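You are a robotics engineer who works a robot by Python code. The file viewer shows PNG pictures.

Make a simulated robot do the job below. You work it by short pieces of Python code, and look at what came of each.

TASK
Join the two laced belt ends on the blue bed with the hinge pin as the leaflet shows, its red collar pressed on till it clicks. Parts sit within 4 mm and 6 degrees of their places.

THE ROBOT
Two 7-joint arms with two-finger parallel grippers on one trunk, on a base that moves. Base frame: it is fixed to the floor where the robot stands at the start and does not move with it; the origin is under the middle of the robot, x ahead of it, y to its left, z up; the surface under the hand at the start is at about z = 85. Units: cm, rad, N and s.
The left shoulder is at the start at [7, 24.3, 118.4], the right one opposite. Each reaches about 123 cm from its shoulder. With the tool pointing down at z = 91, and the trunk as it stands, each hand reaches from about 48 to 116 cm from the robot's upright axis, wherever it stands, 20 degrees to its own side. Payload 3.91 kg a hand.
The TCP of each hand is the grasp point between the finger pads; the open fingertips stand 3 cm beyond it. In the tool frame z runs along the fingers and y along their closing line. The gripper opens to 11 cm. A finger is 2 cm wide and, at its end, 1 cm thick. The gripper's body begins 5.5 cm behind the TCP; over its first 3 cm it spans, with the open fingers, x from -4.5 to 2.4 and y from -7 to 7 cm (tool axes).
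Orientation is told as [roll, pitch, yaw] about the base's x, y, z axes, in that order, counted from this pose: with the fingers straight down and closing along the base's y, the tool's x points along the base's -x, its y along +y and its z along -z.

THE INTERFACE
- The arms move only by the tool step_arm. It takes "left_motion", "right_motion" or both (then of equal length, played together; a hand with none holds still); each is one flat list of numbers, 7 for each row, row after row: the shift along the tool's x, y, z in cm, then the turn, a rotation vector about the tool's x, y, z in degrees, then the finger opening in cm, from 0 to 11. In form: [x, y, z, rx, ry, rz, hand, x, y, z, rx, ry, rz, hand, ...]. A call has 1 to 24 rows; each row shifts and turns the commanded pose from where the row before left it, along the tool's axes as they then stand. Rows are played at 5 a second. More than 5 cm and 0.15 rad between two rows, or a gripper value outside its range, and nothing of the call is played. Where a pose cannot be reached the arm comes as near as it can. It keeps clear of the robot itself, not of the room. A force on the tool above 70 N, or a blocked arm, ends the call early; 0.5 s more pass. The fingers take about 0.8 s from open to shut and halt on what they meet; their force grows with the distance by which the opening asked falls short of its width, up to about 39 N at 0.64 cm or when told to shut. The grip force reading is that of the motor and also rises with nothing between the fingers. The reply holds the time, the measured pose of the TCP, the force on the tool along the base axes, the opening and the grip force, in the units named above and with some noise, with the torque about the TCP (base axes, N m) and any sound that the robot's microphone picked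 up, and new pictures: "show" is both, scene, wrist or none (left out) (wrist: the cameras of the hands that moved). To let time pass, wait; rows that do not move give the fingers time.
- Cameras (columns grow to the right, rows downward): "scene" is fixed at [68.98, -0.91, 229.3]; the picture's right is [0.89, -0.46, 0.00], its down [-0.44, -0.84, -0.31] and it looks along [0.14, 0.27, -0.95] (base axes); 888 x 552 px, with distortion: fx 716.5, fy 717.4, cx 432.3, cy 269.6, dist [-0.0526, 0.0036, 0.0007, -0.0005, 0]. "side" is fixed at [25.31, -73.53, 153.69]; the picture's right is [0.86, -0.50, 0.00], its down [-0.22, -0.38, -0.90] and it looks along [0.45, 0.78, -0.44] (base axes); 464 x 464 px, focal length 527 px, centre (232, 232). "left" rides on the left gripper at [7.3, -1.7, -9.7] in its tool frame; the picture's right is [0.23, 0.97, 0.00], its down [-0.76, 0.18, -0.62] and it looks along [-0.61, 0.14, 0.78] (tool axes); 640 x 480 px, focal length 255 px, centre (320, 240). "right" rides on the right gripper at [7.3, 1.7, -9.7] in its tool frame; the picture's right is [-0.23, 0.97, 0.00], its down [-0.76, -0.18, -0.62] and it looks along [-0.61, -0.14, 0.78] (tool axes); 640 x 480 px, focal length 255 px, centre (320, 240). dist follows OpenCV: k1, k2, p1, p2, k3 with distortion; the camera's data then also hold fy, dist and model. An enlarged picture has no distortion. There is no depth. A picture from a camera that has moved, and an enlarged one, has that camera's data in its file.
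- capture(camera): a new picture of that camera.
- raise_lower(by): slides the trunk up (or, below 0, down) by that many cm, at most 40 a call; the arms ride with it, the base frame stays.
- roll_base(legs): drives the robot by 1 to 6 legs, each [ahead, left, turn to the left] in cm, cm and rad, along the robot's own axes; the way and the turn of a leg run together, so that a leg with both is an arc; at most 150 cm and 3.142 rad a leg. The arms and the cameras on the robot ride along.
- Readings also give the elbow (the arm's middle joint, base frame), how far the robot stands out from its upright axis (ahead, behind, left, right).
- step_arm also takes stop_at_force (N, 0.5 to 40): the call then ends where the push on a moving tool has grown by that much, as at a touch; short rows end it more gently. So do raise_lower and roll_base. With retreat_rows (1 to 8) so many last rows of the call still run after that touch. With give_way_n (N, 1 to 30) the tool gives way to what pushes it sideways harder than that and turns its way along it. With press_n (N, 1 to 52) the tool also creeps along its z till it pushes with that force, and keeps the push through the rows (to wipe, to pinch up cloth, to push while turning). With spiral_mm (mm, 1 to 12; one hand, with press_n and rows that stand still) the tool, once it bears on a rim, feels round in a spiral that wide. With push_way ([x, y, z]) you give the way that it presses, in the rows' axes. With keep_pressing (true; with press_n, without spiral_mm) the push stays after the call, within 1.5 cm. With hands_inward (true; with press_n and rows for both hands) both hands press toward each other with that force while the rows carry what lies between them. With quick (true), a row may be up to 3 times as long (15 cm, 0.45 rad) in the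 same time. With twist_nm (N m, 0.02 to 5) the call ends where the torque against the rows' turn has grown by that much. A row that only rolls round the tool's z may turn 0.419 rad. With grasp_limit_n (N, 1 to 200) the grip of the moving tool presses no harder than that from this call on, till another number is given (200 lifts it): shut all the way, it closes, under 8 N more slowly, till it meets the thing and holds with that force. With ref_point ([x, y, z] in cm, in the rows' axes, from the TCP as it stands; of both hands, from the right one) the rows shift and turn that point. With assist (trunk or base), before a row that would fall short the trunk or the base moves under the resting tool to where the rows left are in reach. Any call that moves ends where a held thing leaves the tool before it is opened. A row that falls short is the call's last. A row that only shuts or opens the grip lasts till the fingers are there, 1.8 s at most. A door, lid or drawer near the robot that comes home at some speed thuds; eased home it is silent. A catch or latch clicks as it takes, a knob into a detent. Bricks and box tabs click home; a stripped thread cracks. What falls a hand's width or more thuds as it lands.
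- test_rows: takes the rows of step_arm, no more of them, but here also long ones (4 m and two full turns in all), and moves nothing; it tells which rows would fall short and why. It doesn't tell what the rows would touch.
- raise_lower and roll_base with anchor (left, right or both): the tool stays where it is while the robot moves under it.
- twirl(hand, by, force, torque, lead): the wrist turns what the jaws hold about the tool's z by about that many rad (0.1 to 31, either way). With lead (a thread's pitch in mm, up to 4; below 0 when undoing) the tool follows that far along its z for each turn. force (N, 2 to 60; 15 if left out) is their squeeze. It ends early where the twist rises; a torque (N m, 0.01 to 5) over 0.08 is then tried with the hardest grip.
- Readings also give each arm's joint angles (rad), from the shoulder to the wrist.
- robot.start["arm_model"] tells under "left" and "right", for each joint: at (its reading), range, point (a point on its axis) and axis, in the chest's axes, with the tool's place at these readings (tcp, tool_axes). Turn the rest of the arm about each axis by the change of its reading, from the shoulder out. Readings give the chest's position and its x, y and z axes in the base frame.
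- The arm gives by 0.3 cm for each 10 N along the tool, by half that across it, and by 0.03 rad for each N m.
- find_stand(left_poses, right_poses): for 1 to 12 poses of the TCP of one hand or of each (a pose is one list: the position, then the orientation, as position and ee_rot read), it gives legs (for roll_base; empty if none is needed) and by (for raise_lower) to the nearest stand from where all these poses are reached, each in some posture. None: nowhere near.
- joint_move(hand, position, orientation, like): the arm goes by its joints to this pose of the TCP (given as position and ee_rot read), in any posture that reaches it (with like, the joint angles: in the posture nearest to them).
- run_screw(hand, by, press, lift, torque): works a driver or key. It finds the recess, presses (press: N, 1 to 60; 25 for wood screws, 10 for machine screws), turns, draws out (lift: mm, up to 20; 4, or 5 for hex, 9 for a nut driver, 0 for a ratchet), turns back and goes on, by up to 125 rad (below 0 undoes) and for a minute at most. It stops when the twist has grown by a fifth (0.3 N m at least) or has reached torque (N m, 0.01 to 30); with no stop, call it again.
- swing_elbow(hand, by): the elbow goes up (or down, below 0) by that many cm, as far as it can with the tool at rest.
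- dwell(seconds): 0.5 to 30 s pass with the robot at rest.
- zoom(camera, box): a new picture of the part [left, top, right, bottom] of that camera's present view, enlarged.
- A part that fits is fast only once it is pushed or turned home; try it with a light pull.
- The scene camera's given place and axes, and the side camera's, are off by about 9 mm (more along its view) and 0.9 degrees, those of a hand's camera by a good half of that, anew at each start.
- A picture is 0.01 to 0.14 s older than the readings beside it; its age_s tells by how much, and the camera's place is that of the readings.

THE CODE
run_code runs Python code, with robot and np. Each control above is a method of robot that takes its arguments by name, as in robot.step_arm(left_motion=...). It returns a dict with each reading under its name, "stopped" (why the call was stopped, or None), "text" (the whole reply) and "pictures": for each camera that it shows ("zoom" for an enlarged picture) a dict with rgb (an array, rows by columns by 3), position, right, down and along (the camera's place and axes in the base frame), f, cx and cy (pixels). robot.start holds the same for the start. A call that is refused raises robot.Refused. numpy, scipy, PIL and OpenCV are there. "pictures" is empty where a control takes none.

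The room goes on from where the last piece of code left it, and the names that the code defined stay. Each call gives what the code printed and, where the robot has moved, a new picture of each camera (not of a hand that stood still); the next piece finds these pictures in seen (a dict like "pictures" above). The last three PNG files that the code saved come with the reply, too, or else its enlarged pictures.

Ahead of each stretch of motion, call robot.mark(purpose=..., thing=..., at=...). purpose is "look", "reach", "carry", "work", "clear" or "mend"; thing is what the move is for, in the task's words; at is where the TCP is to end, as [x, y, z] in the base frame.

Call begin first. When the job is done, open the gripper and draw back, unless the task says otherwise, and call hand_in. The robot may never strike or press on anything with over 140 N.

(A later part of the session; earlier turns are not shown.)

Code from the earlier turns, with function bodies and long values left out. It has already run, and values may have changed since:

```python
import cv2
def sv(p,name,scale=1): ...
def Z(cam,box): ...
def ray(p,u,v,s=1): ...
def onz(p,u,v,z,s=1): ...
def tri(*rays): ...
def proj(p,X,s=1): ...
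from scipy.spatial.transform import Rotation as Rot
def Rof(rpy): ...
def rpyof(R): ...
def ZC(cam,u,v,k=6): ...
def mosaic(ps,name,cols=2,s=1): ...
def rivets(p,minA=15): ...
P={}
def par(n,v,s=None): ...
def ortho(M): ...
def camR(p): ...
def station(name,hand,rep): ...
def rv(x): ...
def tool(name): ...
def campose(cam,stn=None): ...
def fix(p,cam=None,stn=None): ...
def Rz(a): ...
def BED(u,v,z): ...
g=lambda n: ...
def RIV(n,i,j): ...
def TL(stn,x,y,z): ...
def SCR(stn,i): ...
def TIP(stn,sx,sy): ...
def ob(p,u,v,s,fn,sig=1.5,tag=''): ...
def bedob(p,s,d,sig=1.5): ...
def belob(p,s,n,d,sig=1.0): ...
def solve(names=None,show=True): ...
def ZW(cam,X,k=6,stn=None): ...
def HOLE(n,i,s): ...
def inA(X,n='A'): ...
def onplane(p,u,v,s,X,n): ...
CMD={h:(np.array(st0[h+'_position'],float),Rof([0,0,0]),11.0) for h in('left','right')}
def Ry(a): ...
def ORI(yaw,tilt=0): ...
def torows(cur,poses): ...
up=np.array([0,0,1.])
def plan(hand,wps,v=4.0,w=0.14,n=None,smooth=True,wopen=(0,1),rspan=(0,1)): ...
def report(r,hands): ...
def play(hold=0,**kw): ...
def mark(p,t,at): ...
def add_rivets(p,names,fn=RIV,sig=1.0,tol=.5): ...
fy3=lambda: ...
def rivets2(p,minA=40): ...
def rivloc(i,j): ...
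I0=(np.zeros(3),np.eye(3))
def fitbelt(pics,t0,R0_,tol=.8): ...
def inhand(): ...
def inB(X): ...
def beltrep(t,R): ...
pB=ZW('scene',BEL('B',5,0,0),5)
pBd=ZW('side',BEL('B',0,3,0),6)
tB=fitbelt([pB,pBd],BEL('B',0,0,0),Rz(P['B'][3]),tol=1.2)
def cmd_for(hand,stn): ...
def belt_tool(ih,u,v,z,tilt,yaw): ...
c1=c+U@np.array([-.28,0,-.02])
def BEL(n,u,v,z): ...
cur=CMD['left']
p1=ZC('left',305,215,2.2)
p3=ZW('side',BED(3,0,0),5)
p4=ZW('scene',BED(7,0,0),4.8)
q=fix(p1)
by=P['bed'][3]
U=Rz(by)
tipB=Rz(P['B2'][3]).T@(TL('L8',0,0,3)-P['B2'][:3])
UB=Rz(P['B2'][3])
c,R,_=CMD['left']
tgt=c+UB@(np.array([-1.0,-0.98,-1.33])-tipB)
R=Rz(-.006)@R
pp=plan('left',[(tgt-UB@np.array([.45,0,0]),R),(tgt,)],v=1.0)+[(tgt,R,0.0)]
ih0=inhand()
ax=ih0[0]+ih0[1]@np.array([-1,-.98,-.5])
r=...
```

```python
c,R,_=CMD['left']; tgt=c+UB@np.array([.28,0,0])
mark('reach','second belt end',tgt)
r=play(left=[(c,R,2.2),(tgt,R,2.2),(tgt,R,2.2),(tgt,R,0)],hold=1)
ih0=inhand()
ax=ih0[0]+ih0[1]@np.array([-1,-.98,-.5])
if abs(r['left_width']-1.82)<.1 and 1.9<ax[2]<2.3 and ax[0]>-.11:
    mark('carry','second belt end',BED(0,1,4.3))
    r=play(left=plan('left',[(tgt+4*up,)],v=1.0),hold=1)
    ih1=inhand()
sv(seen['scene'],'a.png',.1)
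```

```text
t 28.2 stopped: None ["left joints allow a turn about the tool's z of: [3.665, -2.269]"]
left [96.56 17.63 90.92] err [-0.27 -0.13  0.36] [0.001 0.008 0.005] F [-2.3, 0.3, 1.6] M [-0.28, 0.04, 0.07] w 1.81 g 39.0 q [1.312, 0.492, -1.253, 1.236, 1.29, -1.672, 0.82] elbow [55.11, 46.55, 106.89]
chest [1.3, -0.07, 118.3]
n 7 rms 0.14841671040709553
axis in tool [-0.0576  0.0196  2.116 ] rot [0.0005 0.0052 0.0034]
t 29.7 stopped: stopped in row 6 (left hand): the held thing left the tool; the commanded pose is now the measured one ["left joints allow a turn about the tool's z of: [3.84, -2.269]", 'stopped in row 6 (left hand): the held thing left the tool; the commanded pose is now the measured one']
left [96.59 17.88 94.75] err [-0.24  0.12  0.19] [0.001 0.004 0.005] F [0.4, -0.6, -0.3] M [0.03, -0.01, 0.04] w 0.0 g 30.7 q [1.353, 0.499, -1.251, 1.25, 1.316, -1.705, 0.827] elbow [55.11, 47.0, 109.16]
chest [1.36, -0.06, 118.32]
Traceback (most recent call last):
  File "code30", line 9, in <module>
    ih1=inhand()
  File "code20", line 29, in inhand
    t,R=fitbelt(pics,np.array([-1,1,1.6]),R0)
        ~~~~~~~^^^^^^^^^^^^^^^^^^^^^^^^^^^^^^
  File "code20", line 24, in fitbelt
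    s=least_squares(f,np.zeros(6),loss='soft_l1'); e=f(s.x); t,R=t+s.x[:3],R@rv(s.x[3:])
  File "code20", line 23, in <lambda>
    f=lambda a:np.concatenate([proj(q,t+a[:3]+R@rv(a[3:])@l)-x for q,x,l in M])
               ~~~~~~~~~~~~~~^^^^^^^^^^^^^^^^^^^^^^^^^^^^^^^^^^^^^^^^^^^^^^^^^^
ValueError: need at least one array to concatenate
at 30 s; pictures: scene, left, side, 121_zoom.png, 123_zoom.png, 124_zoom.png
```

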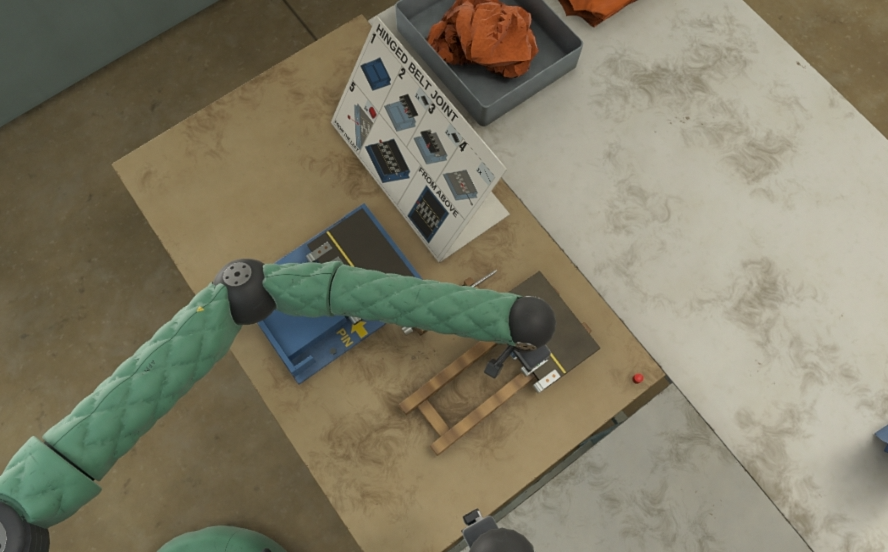

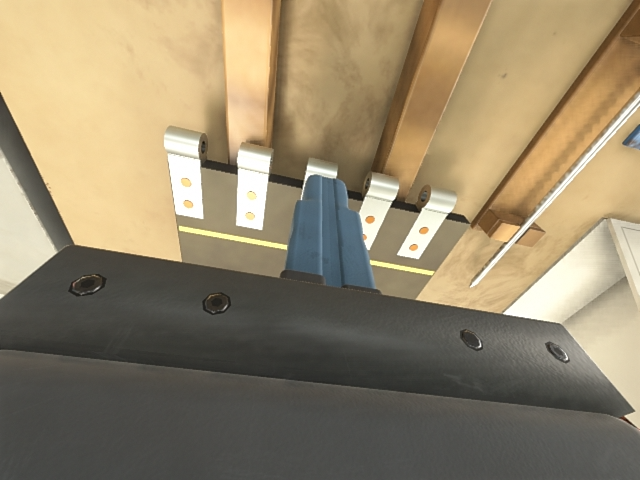

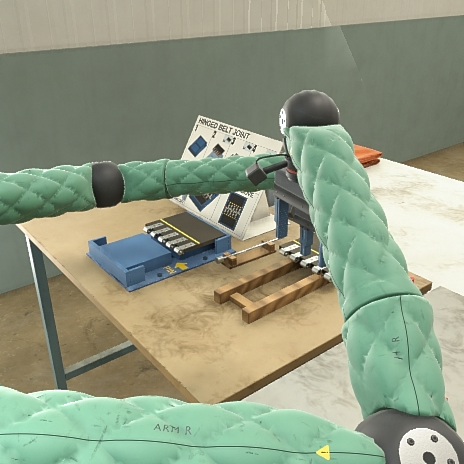

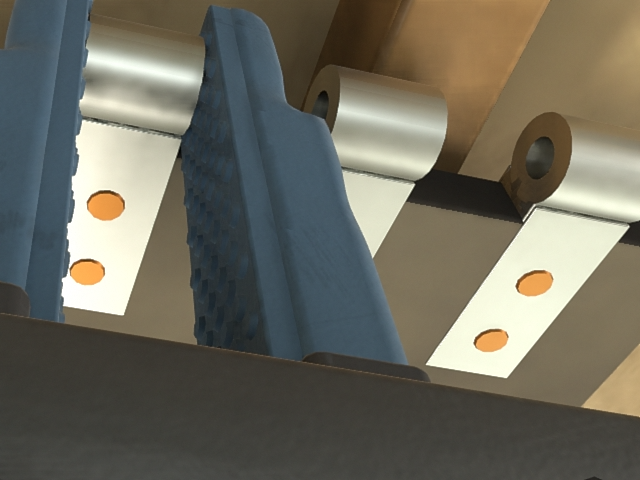

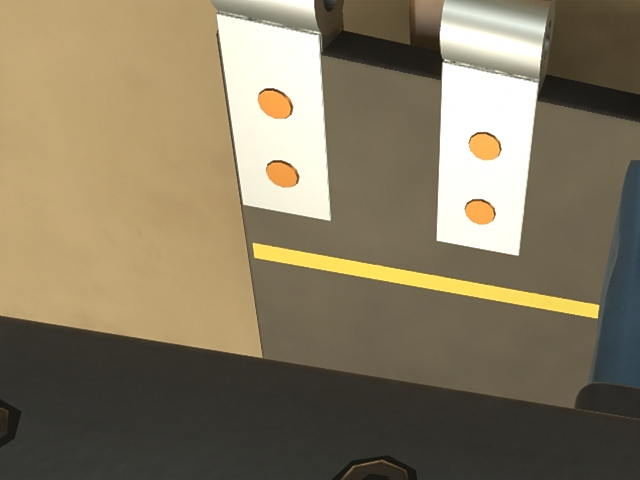

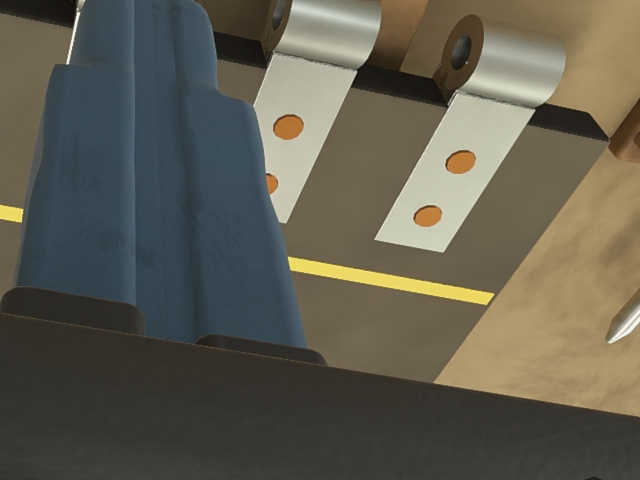

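```python
station('L9','left',r)
p1=ZC('left',305,205,2.1);p1['stn']='L9'; sv(p1,'a.png',1.5)
T,Q=tool('L9')
ihB=fitbelt([fix(p1,stn=I0)],Q.T@(P['B2'][:3]-T),Q.T@Rz(P['B2'][3]))
tB=(T+Q@ihB[0],Q@ihB[1]); print(tB[0],Rot.from_matrix(tB[1]).as_rotvec(),P['B2'])
tipB=ihB[1].T@(np.array([0,0,3])-ihB[0]); print(tipB)
p4=ZW('scene',BEL('B2',5,0,0),4.5); sv(p4,'b.png',1.2)
print(robot.test_rows(left_motion=torows(CMD['left'],[(np.array([92,20,98.]),ORI(.12),0),(np.array([78,30,98.]),ORI(by-np.pi/2),0),(BED(0,1,8),ORI(by-np.pi),0),(BED(0,1,4),ORI(by-np.pi),0)]))['text'])
```

```text
n 7 rms 0.136462068157466
[97.5765 18.9229 89.2908] [0.0026 0.0096 0.1262] [97.3416 18.9527 89.2108  0.1243]
[-1.145  -0.8966  2.4515]
every row is in reach
at 30 s; pictures: scene, side, a.png, b.png
```

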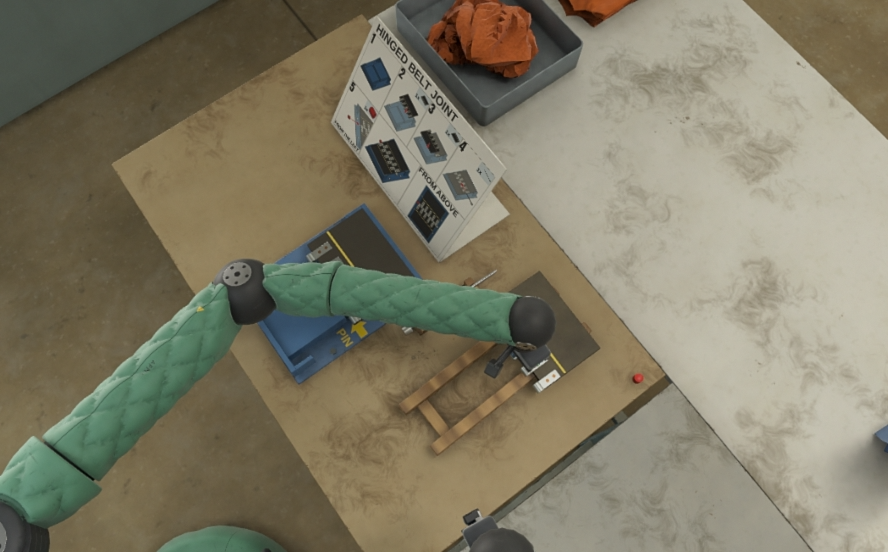

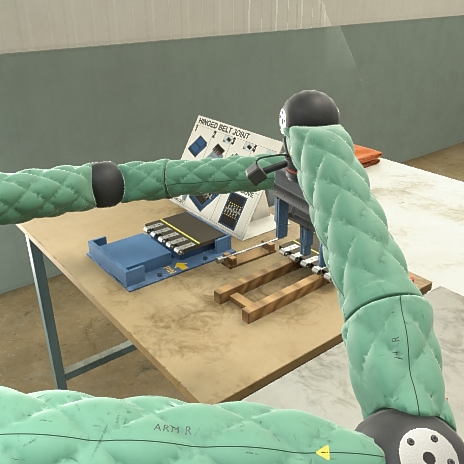

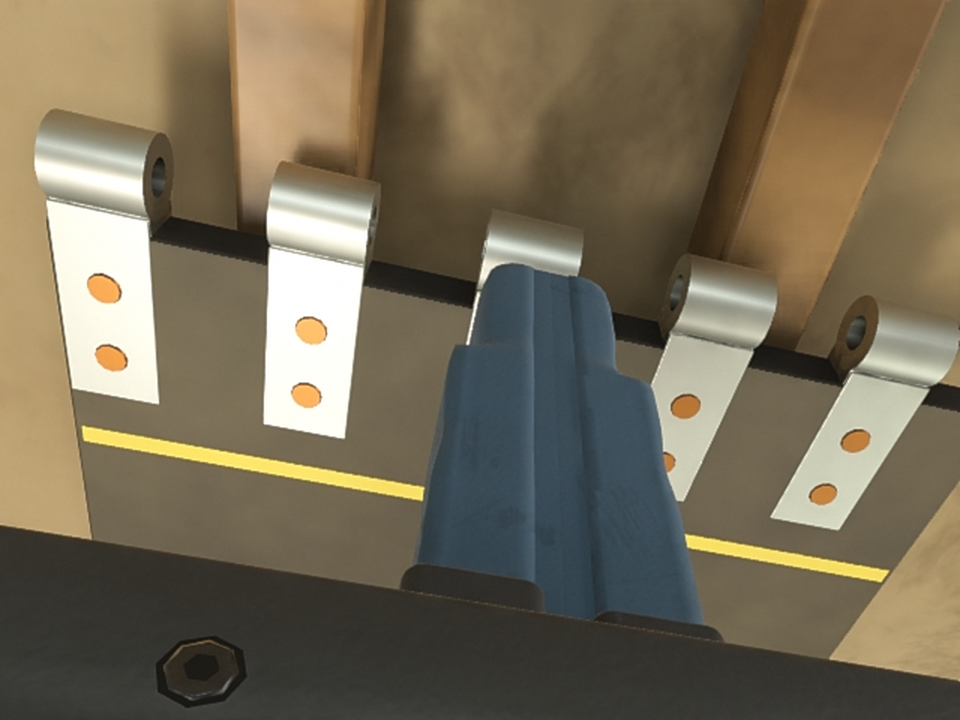

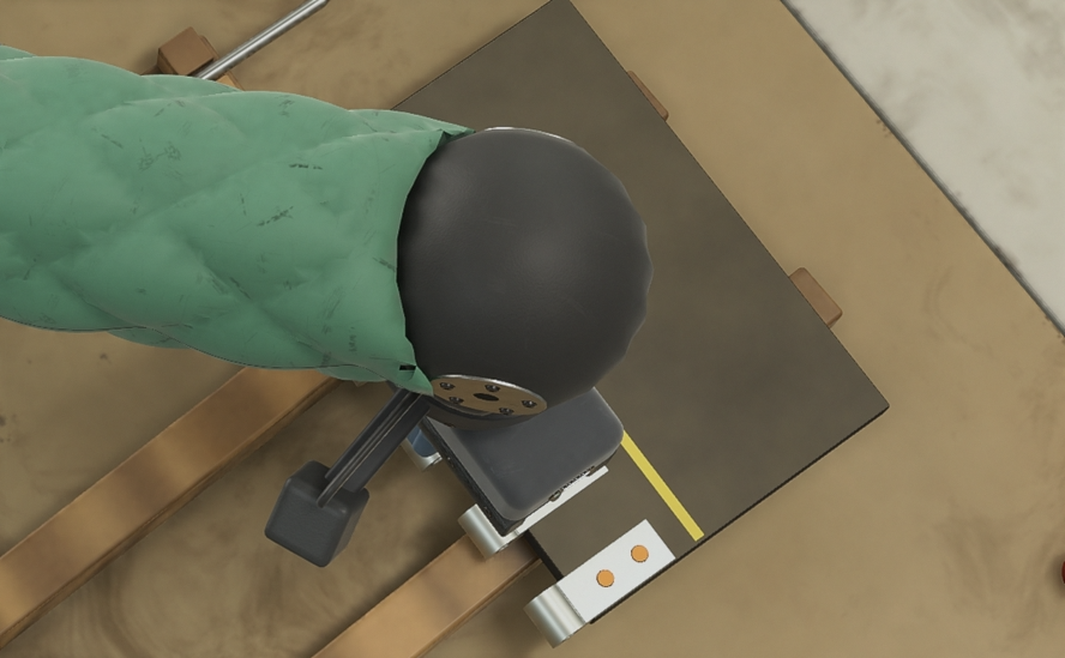

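```python
c,R,_=CMD['left']; UB=Rz(.126)
tgt=c+UB@(np.array([-.85,-0.98,-1.87])-tipB); R=ORI(.124,-.003)
mark('mend','second belt end',tgt)
pre=[(c+UB@np.array([-.15,0,-.2]),R,3.0),(c+UB@np.array([-.3,-.04,-.6]),R,3.0),(c+UB@np.array([-.35,-.08,-1.2]),R,3.0)]
cur=CMD['left'];CMD['left']=pre[-1]
pp=pre+plan('left',[(tgt-UB@np.array([.6,0,0]),R),(tgt,)],v=1.0)+[(tgt,R,3.0),(tgt,R,0.0)];CMD['left']=cur
r=play(left=pp,hold=1)
ih0=inhand()
ax=ih0[0]+ih0[1]@np.array([-1,-.98,-.5])
if abs(r['left_width']-1.82)<.1 and 1.3<ax[2]<1.95 and ax[0]>-.12:
    mark('carry','second belt end',BED(0,1,4.3))
    r=play(left=plan('left',[(tgt+4*up,)],v=.7),hold=2)
    if not r['stopped']: ih1=inhand()
sv(ZW('side',BEL('B2',0,0,3),5),'a.png',1.5)
```

```text
t 32.5 stopped: None ["left joints allow a turn about the tool's z of: [3.665, -2.269]"]
left [96.8  17.7  90.46] err [-0.09 -0.13  0.03] [-0.     0.004 -0.001] F [-3.0, -0.4, -0.1] M [-0.19, 0.04, 0.04] w 1.8 g 39.4 q [1.309, 0.492, -1.257, 1.232, 1.281, -1.66, 0.813] elbow [54.82, 46.62, 106.77]
chest [1.32, -0.06, 118.32]
n 8 rms 0.1490706154337365
axis in tool [-0.052   0.0229  1.6569] rot [-0.0004  0.0159  0.0012]
t 34.6 stopped: None ["left joints allow a turn about the tool's z of: [3.665, -2.269]"]
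left [96.91 17.75 94.51] err [ 0.02 -0.08  0.08] [-0.002  0.007  0.001] F [-0.3, -0.5, -5.2] M [-0.11, 0.45, -0.01] w 1.8 g 38.8 q [1.347, 0.496, -1.246, 1.241, 1.309, -1.702, 0.82] elbow [55.38, 46.99, 108.57]
chest [1.43, 0.15, 118.39]
n 8 rms 0.15382085841122087
axis in tool [-0.0541  0.0255  1.6587] rot [0.0012 0.0398 0.0007]
at 35 s; pictures: scene, left, side, a.png
```

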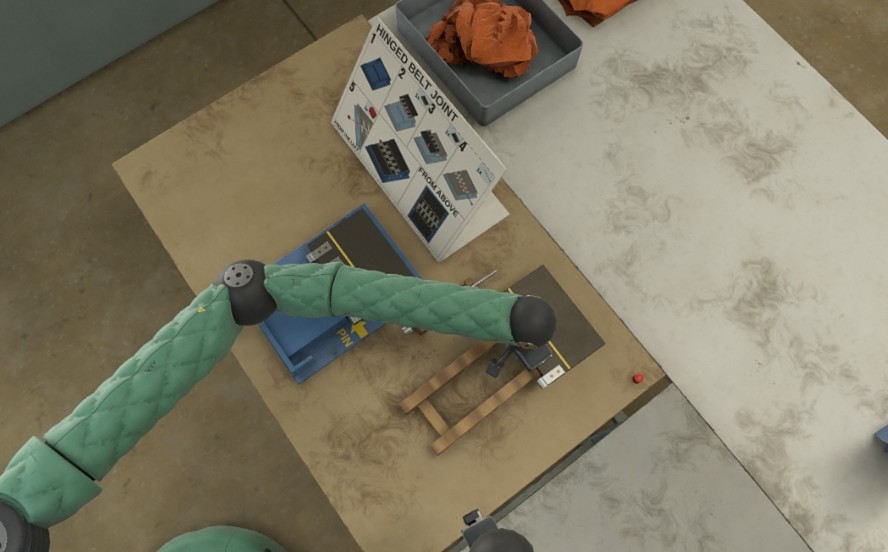

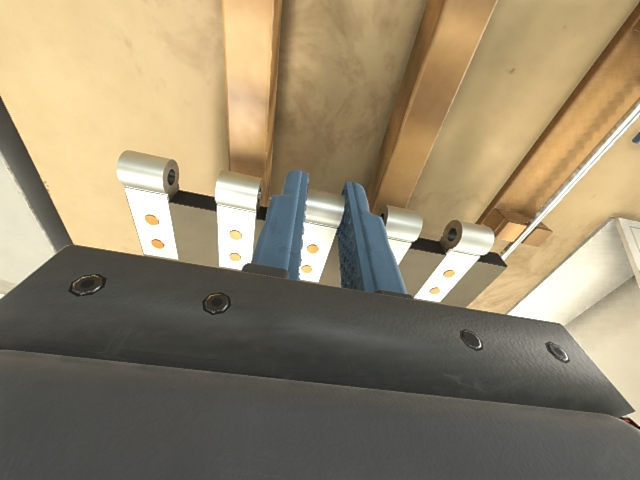

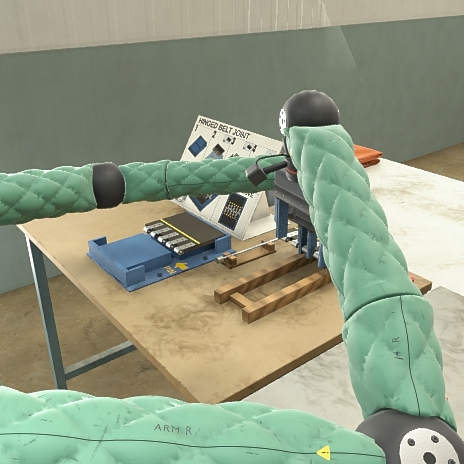

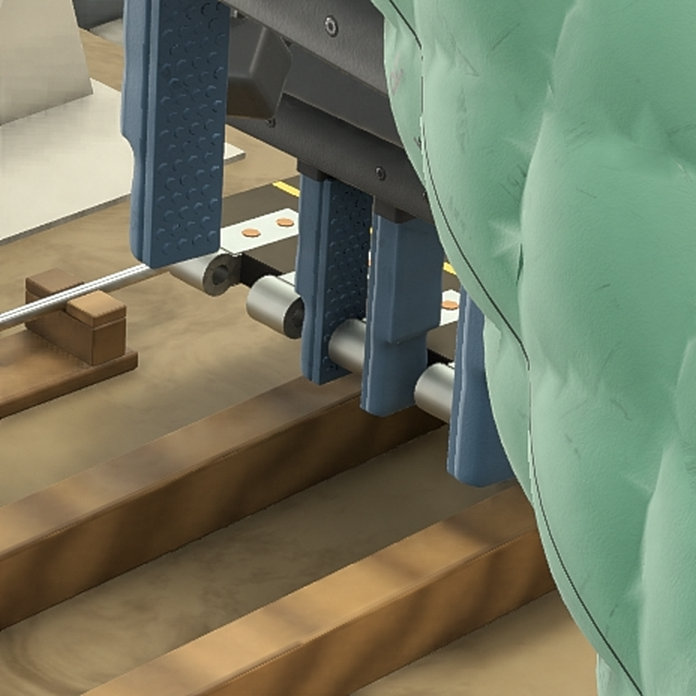

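```python
station('L10','left',r); cf=cmd_for('left','L10')
e=cf(*belt_tool(ih1,.45,0,4.7,.14,by-np.pi))
c,R,_=CMD['left']; N=24
pr=np.minimum(1,np.minimum(np.arange(N)+1,N-np.arange(N))/3.); s=np.cumsum(pr)/pr.sum()
y0=.124; y1=by-np.pi
Rl0=Rz(y0).T@R; Rl1=Rz(y1).T@e[1]; dl=Rot.from_matrix(Rl0.T@Rl1).as_rotvec()
pp=[]
for f in s:
    pos=c+(e[0]-c)*f+np.array([-3,-2,2.0])*np.sin(np.pi*f)
    pp.append((pos,Rz(y0+(y1-y0)*f)@Rl0@rv(dl*f**3),0.0))
mark('carry','second belt end',BED(0,1,4.4))
r=play(left=pp)
ih1=inhand(); station('L11','left',r)
T,Q=tool('L11'); tb=(T+Q@ih1[0],Q@ih1[1]); beltrep(*tb)
p1=ZC('left',315,185,1.5);p1['stn']='L11'; sv(p1,'a.png',2)
p3=ZW('side',BED(-7,-2,3),4); sv(p3,'b.png',2)
p4=ZW('scene',BED(-7,0,2),4.2); sv(p4,'c.png',1.5)
```

```text
t 40.1 stopped: None ["left joints allow a turn about the tool's z of: [0.524, -5.411]"]
left [70.66 48.96 95.22] err [ 0.04 -0.02 -0.13] [-0.003 -0.001  0.003] F [0.1, -0.8, -6.1] M [0.11, -0.36, 0.0] w 1.8 g 39.1 q [1.278, 1.285, -1.292, 1.932, 1.412, -1.515, -2.354] elbow [25.24, 75.18, 113.88]
chest [1.09, 0.27, 118.3]
n 6 rms 0.09977831572173745
axis in tool [-0.0612  0.0089  1.6522] rot [-0.      0.0549  0.0003]
axis ends [0.4726 9.9763 4.4861] [ 0.5077 -9.8236  4.5061] back bottom [-14.2478   9.9472   1.5603] [-14.2127  -9.8527   1.5803]
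at 40 s; pictures: scene, left, side, a.png, b.png, c.png
```

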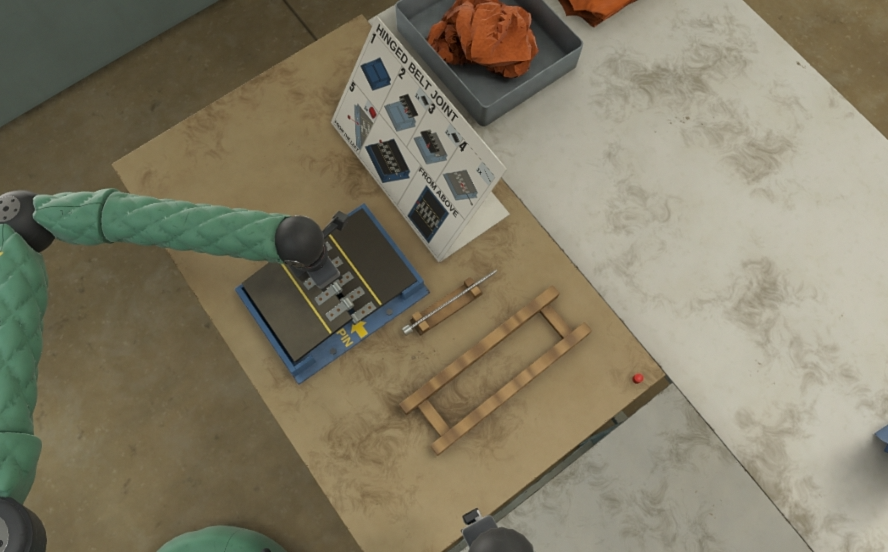

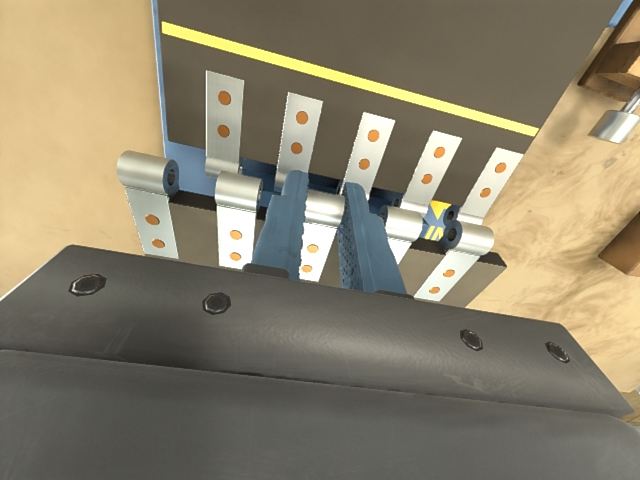

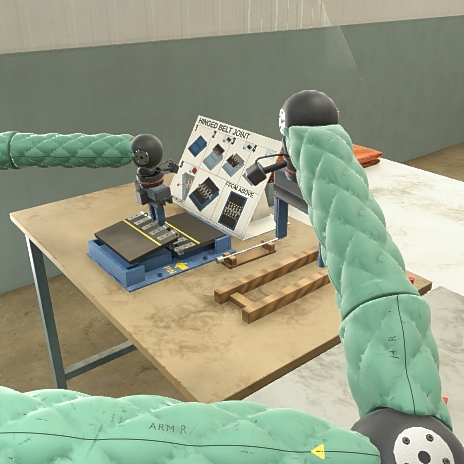

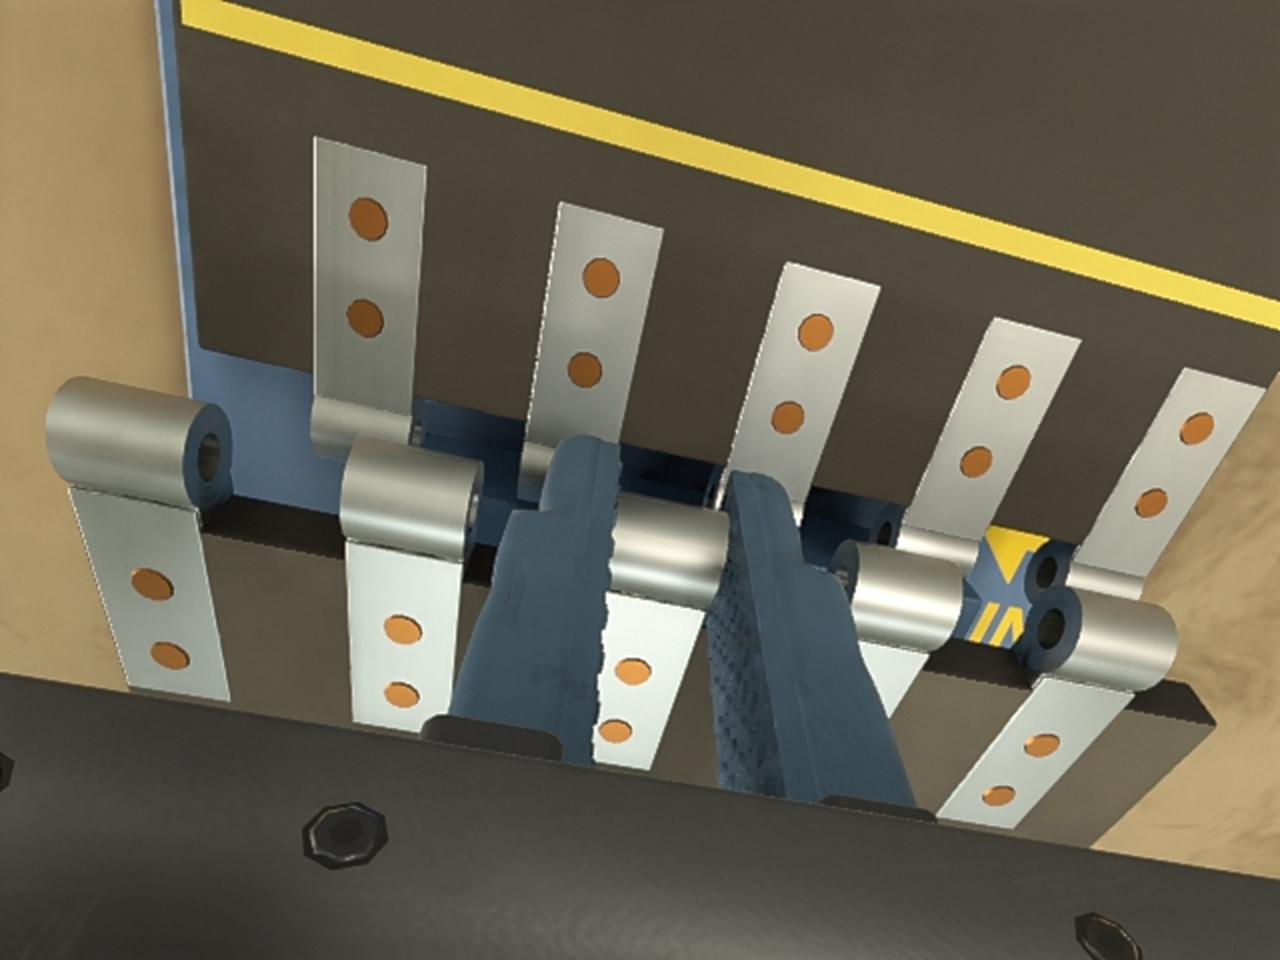

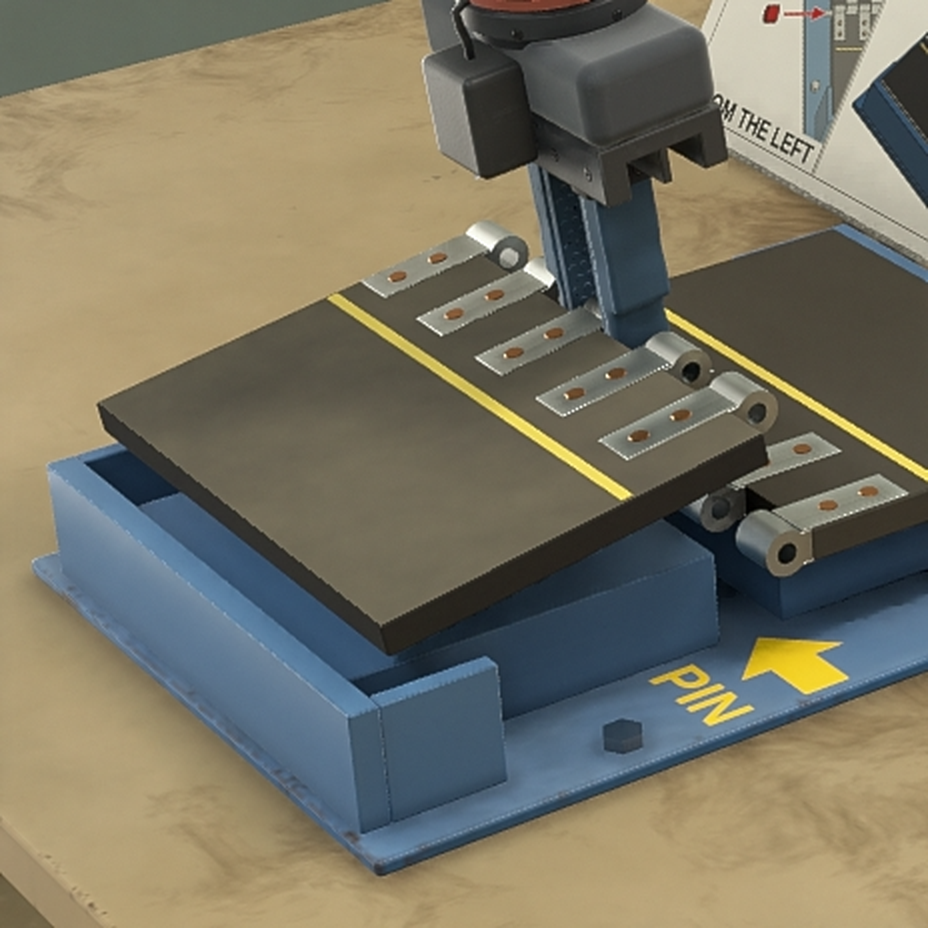

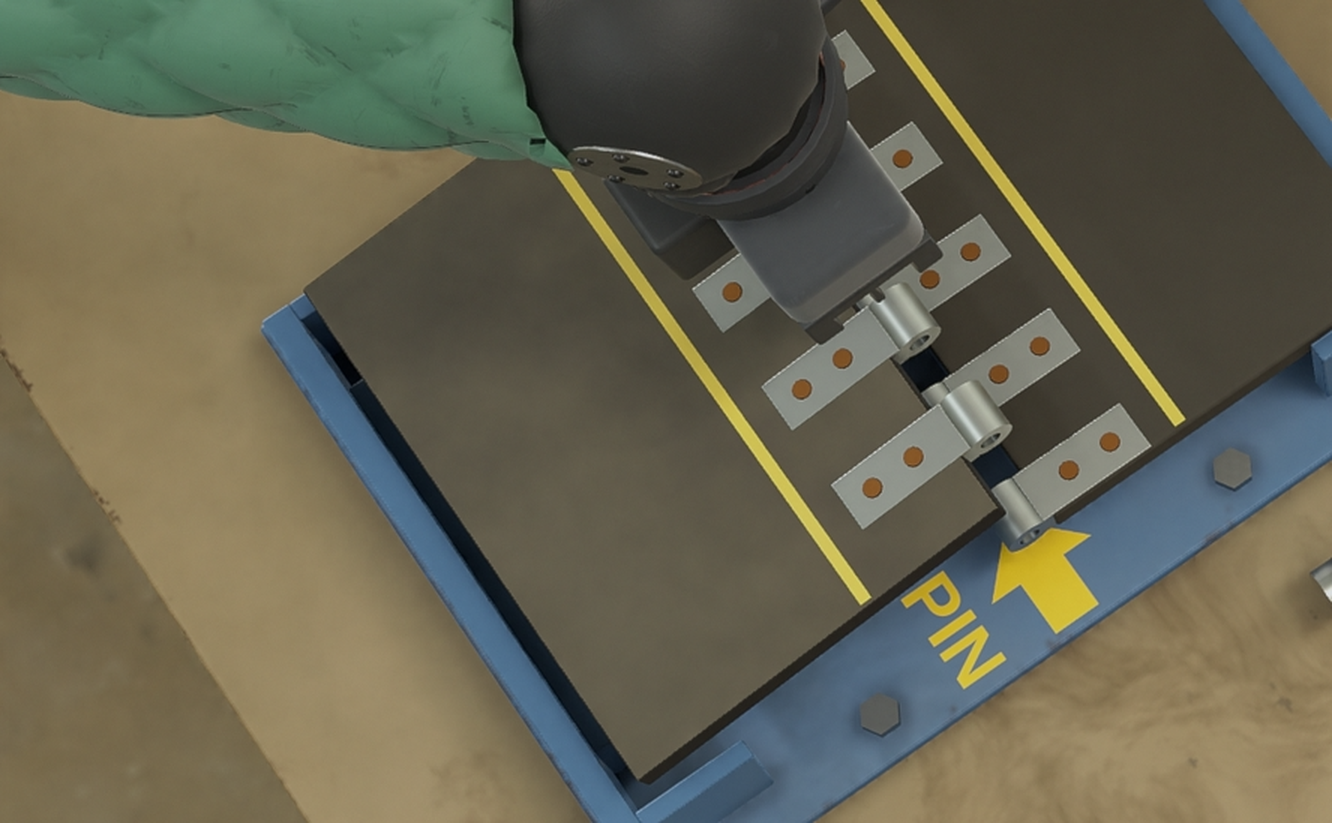

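```python
def rivets2(p,minA=40):
    im=np.asarray(p['rgb']).astype(np.uint8); hsv=cv2.cvtColor(cv2.GaussianBlur(im,(3,3),0),cv2.COLOR_RGB2HSV)
    m=((hsv[...,0]>=5)&(hsv[...,0]<=29)&(hsv[...,1]>90)&(hsv[...,2]>70)).astype(np.uint8)
    n,lab,st,cen=cv2.connectedComponentsWithStats(m); out=[]
    for i in range(1,n):
        x,y,w,h,a=st[i]
        if a<minA or a>20000 or x==0 or y==0 or x+w==im.shape[1] or y+h==im.shape[0]: continue
        mm=(lab==i).astype(np.uint8); k=max(2,int(min(w,h)*0.2))
        ring=cv2.dilate(mm,np.ones((2*k+5,2*k+5),np.uint8))-cv2.dilate(mm,np.ones((2*k+1,2*k+1),np.uint8))
        if np.mean((hsv[...,1][ring>0]<70)&(hsv[...,2][ring>0]>80))>.93: out.append(cen[i])
    return np.array(out)
def both(stn):
    T,Q=tool(stn); A=(P['A2'][:3],Rz(P['A2'][3]))
    pics=[fix(ZC('left',u,v,3.2),stn=I0) for u,v in((280,125),(440,160))]
    a=fitbelt(pics,Q.T@(A[0]-T),Q.T@A[1],tol=.5)
    Q2=A[1]@a[1].T; T2=A[0]-Q2@a[0]; print('tool by first belt',T2-T,Rot.from_matrix(Q2@Q.T).as_rotvec())
    ih=inhand(); tb=(T2+Q2@ih[0],Q2@ih[1]); beltrep(*tb); return (T2,Q2),ih,tb
TQ,ih1,tb=both('L11')
for nm,a,b in [('rear left top',(303,290),(96,405)),('rear right top',(639,768),(383,626)),('wall l',(260,324),(48,467))]:
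    X,e=tri(ray(fix(p4),*a,1.5),ray(fix(p3),*b,2)); print(nm,inB(X),e)
t2=fitbelt([fix(p3),fix(p4)],*tb,tol=.4); beltrep(*t2)
print(inB(tb[0]+tb[1]@np.array([14,-9.9,0])),inB(tb[0]+tb[1]@np.array([14,9.9,0])),g('go'),g('wo'))
```

```text
n 12 rms 0.07765409718497823
tool by first belt [0.0201 0.0746 0.1749] [ 0.      0.0022 -0.    ]
n 8 rms 0.08729734920471963
axis in tool [-0.0586  0.0176  1.685 ] rot [0.0009 0.0517 0.0004]
axis ends [ 0.507  10.0389  4.6236] [ 0.5397 -9.761   4.6544] back bottom [-14.229   10.0101   1.7772] [-14.1962  -9.7898   1.8081]
rear left top [-14.3406  10.0613   2.8416] [0.0006034842102707375, 0.0006034842102817134]
rear right top [-14.0352  -9.4441   2.6235] [0.012664170875238714, 0.01266417087524193]
wall l [-16.1032  10.7226   0.8272] [0.06285663719343586, 0.06285663719346031]
n 5 rms 0.031731299712000546
axis ends [0.4962 9.8057 5.1228] [ 0.5348 -9.993   5.3472] back bottom [-14.2698   9.7465   2.4377] [-14.2313 -10.0522   2.6621]
[-14.3858  10.0114   2.7648] [-14.3531  -9.7886   2.7957] 10.77091050107024 16.03812396368757
at 40 s; pictures: 146_zoom.png, 147_zoom.png, 148_zoom.png
```

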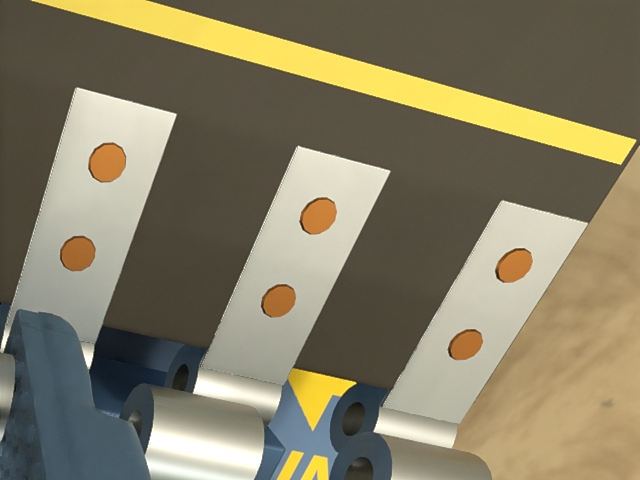

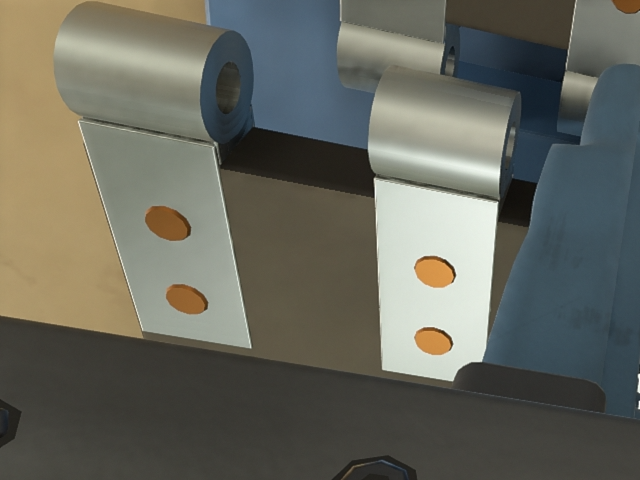

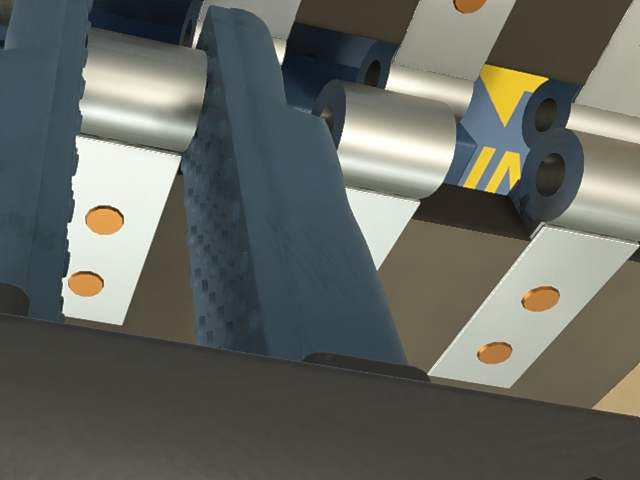

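```python
c,R,_=CMD['left']; v_=U[:,1]
R1=rv(v_*0.006)@Rz(-.001)@R
t1=c+U@np.array([-.35,-.13,-1.45]); t2=c+U@np.array([-.78,-.15,-1.72])
mark('carry','second belt end',t2)
r=play(left=plan('left',[(c+U@np.array([-.15,-.13,-.4]),),(t1,R1)],v=.45),hold=2,stop_at_force=12)
station('L12','left',r); TQ,ih1,tb=both('L12')
q1=ZW('scene',BED(-13,10,1),14); q2=ZW('scene',BED(-13,-10,1),14); mosaic([q1,q2],'a.png',1)
p3=ZW('side',BED(-7,-2,2),4); sv(p3,'b.png',2)
```

```text
t 41.9 stopped: None ["left joints allow a turn about the tool's z of: [0.524, -5.411]"]
left [70.39 48.9  93.76] err [ 0.1   0.1  -0.14] [-0.002  0.002  0.   ] F [0.0, -0.6, -4.6] M [0.04, -0.32, 0.14] w 1.8 g 38.7 q [1.274, 1.285, -1.318, 1.934, 1.405, -1.496, -2.354] elbow [25.24, 75.18, 113.88]
chest [1.19, 0.28, 118.39]
n 11 rms 0.06771888985144045
tool by first belt [-0.0373 -0.0159  0.1725] [ 0.0023  0.0017 -0.0004]
n 8 rms 0.07387213664834236
axis in tool [-0.06    0.0178  1.6834] rot [0.0006 0.0527 0.0008]
axis ends [0.1796 9.9431 3.1925] [ 0.1372 -9.8568  3.155 ] back bottom [-14.5761   9.9799   0.4505] [-14.6185  -9.82     0.413 ]
at 42 s; pictures: scene, left, side, a.png, b.png
```

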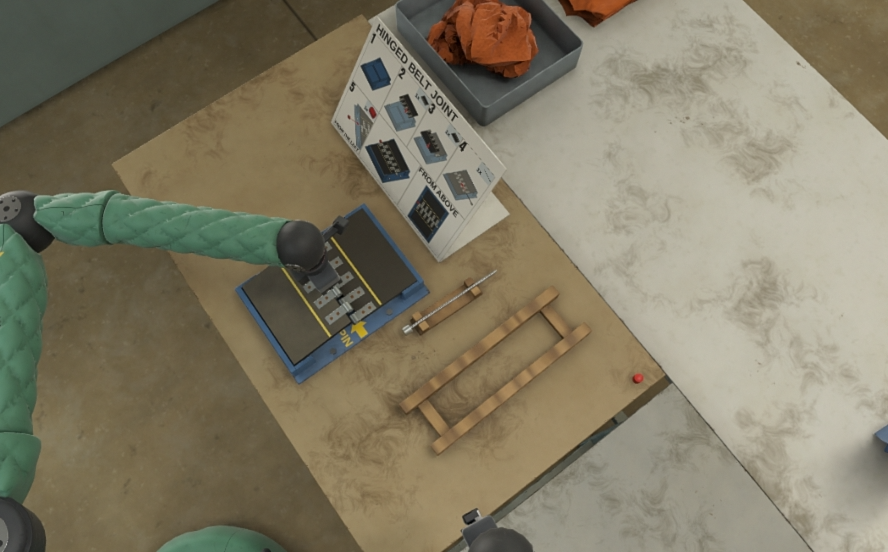

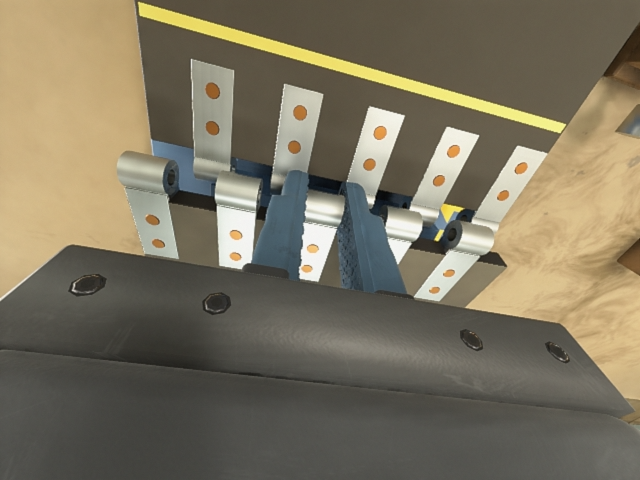

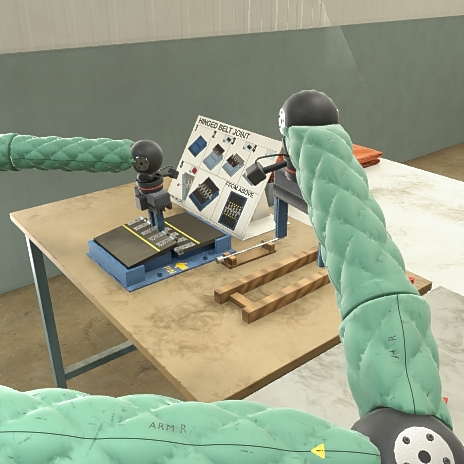

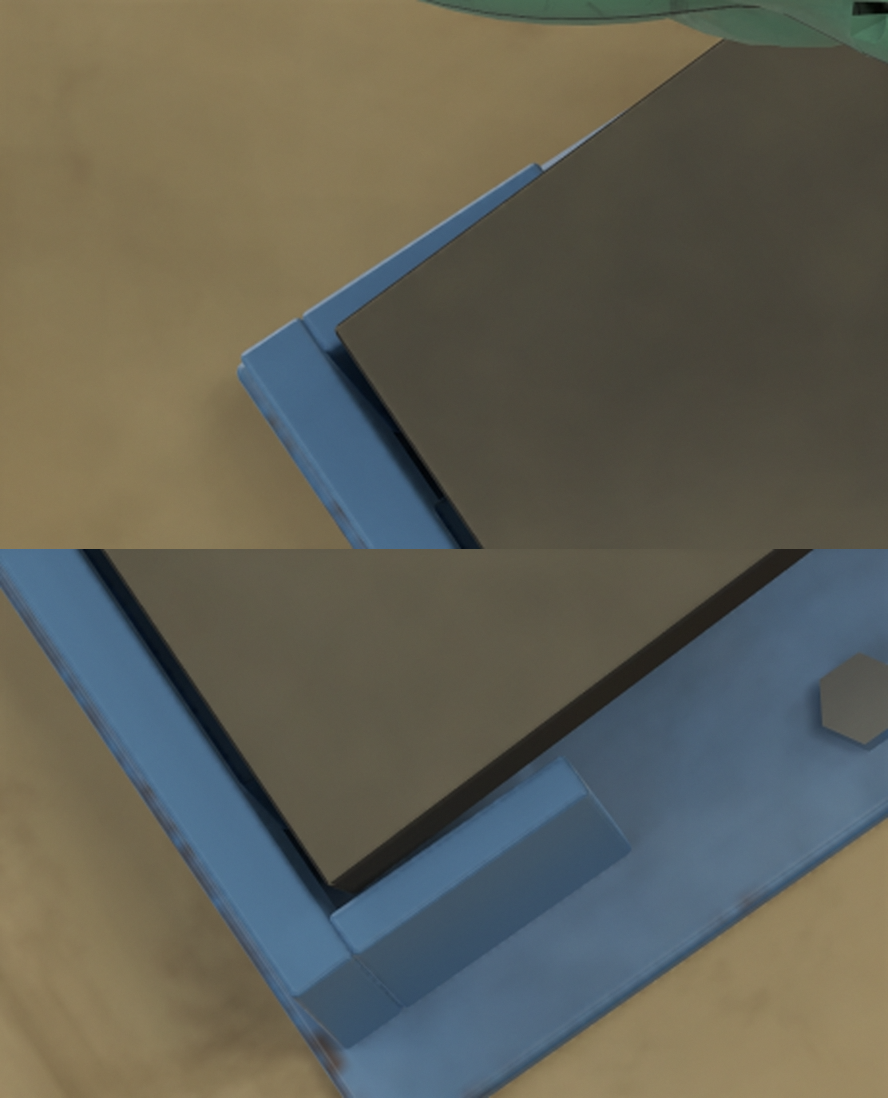

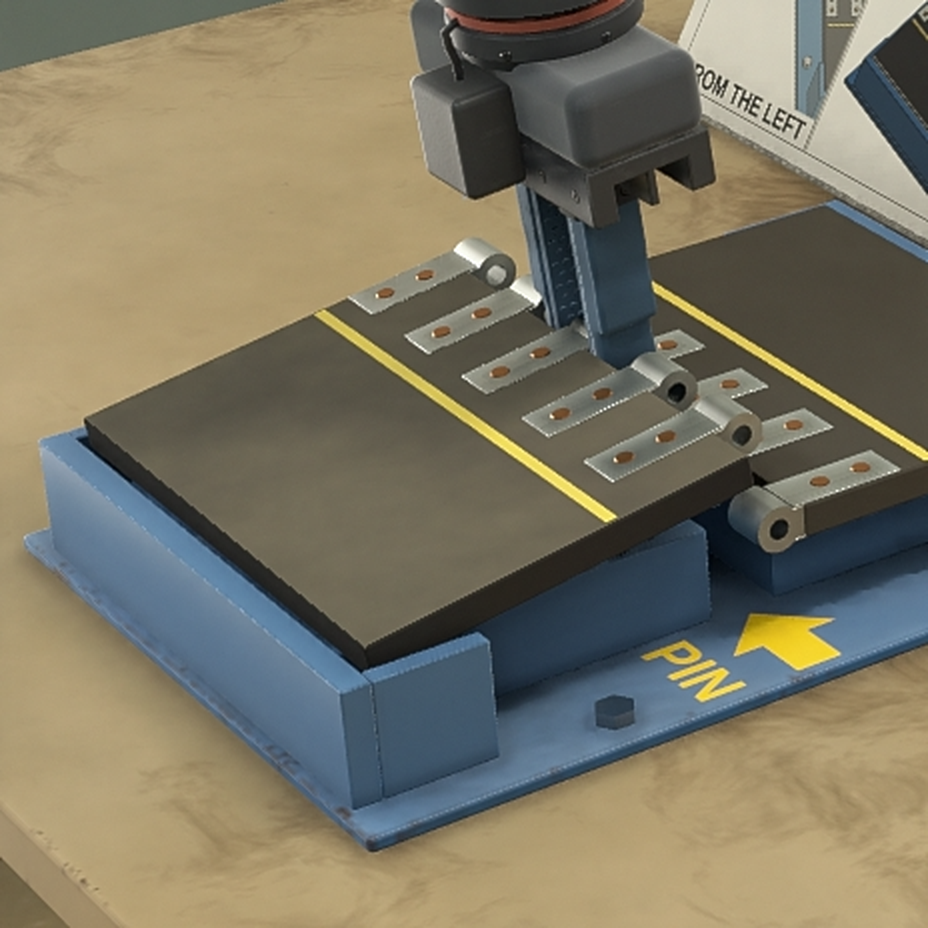

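```python
c,R,_=CMD['left']
R1=rv(v_*0.004)@Rz(.001)@R
t2=c+U@np.array([-.45,-.07,-.42])
r=play(left=plan('left',[(c+U@np.array([-.2,-.07,-.35]),R1),(t2,)],v=.25),hold=2,stop_at_force=14)
station('L13','left',r); TQ,ih1,tb=both('L13')
print('tips',inB(TQ[0]+TQ[1]@np.array([0,0,3])))
q1=ZW('scene',BED(-13,10,1),14); q2=ZW('scene',BED(-13,-10,1),14); mosaic([q1,q2],'a.png',1)
p3=ZW('side',BED(-7,-2,2),4); sv(p3,'b.png',2)
```

```text
t 43.5 stopped: None ["left joints allow a turn about the tool's z of: [0.524, -5.236]"]
left [70.02 48.91 93.46] err [ 0.16  0.25 -0.02] [-0.003  0.003 -0.001] F [7.2, 1.8, -3.2] M [0.19, -0.32, 0.09] w 1.8 g 39.1 q [1.269, 1.29, -1.318, 1.941, 1.405, -1.492, -2.349] elbow [24.94, 75.07, 113.53]
chest [1.13, 0.48, 118.44]
n 11 rms 0.11317502906237331
tool by first belt [ 0.0062 -0.0521  0.1676] [ 0.0023 -0.0015  0.001 ]
n 8 rms 0.07726066118941002
axis in tool [-0.063   0.0177  1.6837] rot [0.0007 0.0544 0.0008]
axis ends [-0.1645  9.963   2.8721] [-0.1819 -9.837   2.8671] back bottom [-14.9208   9.9766   0.1334] [-14.9382  -9.8234   0.1284]
tips [0.0163 1.0617 1.5657]
at 44 s; pictures: scene, left, side, a.png, b.png
```

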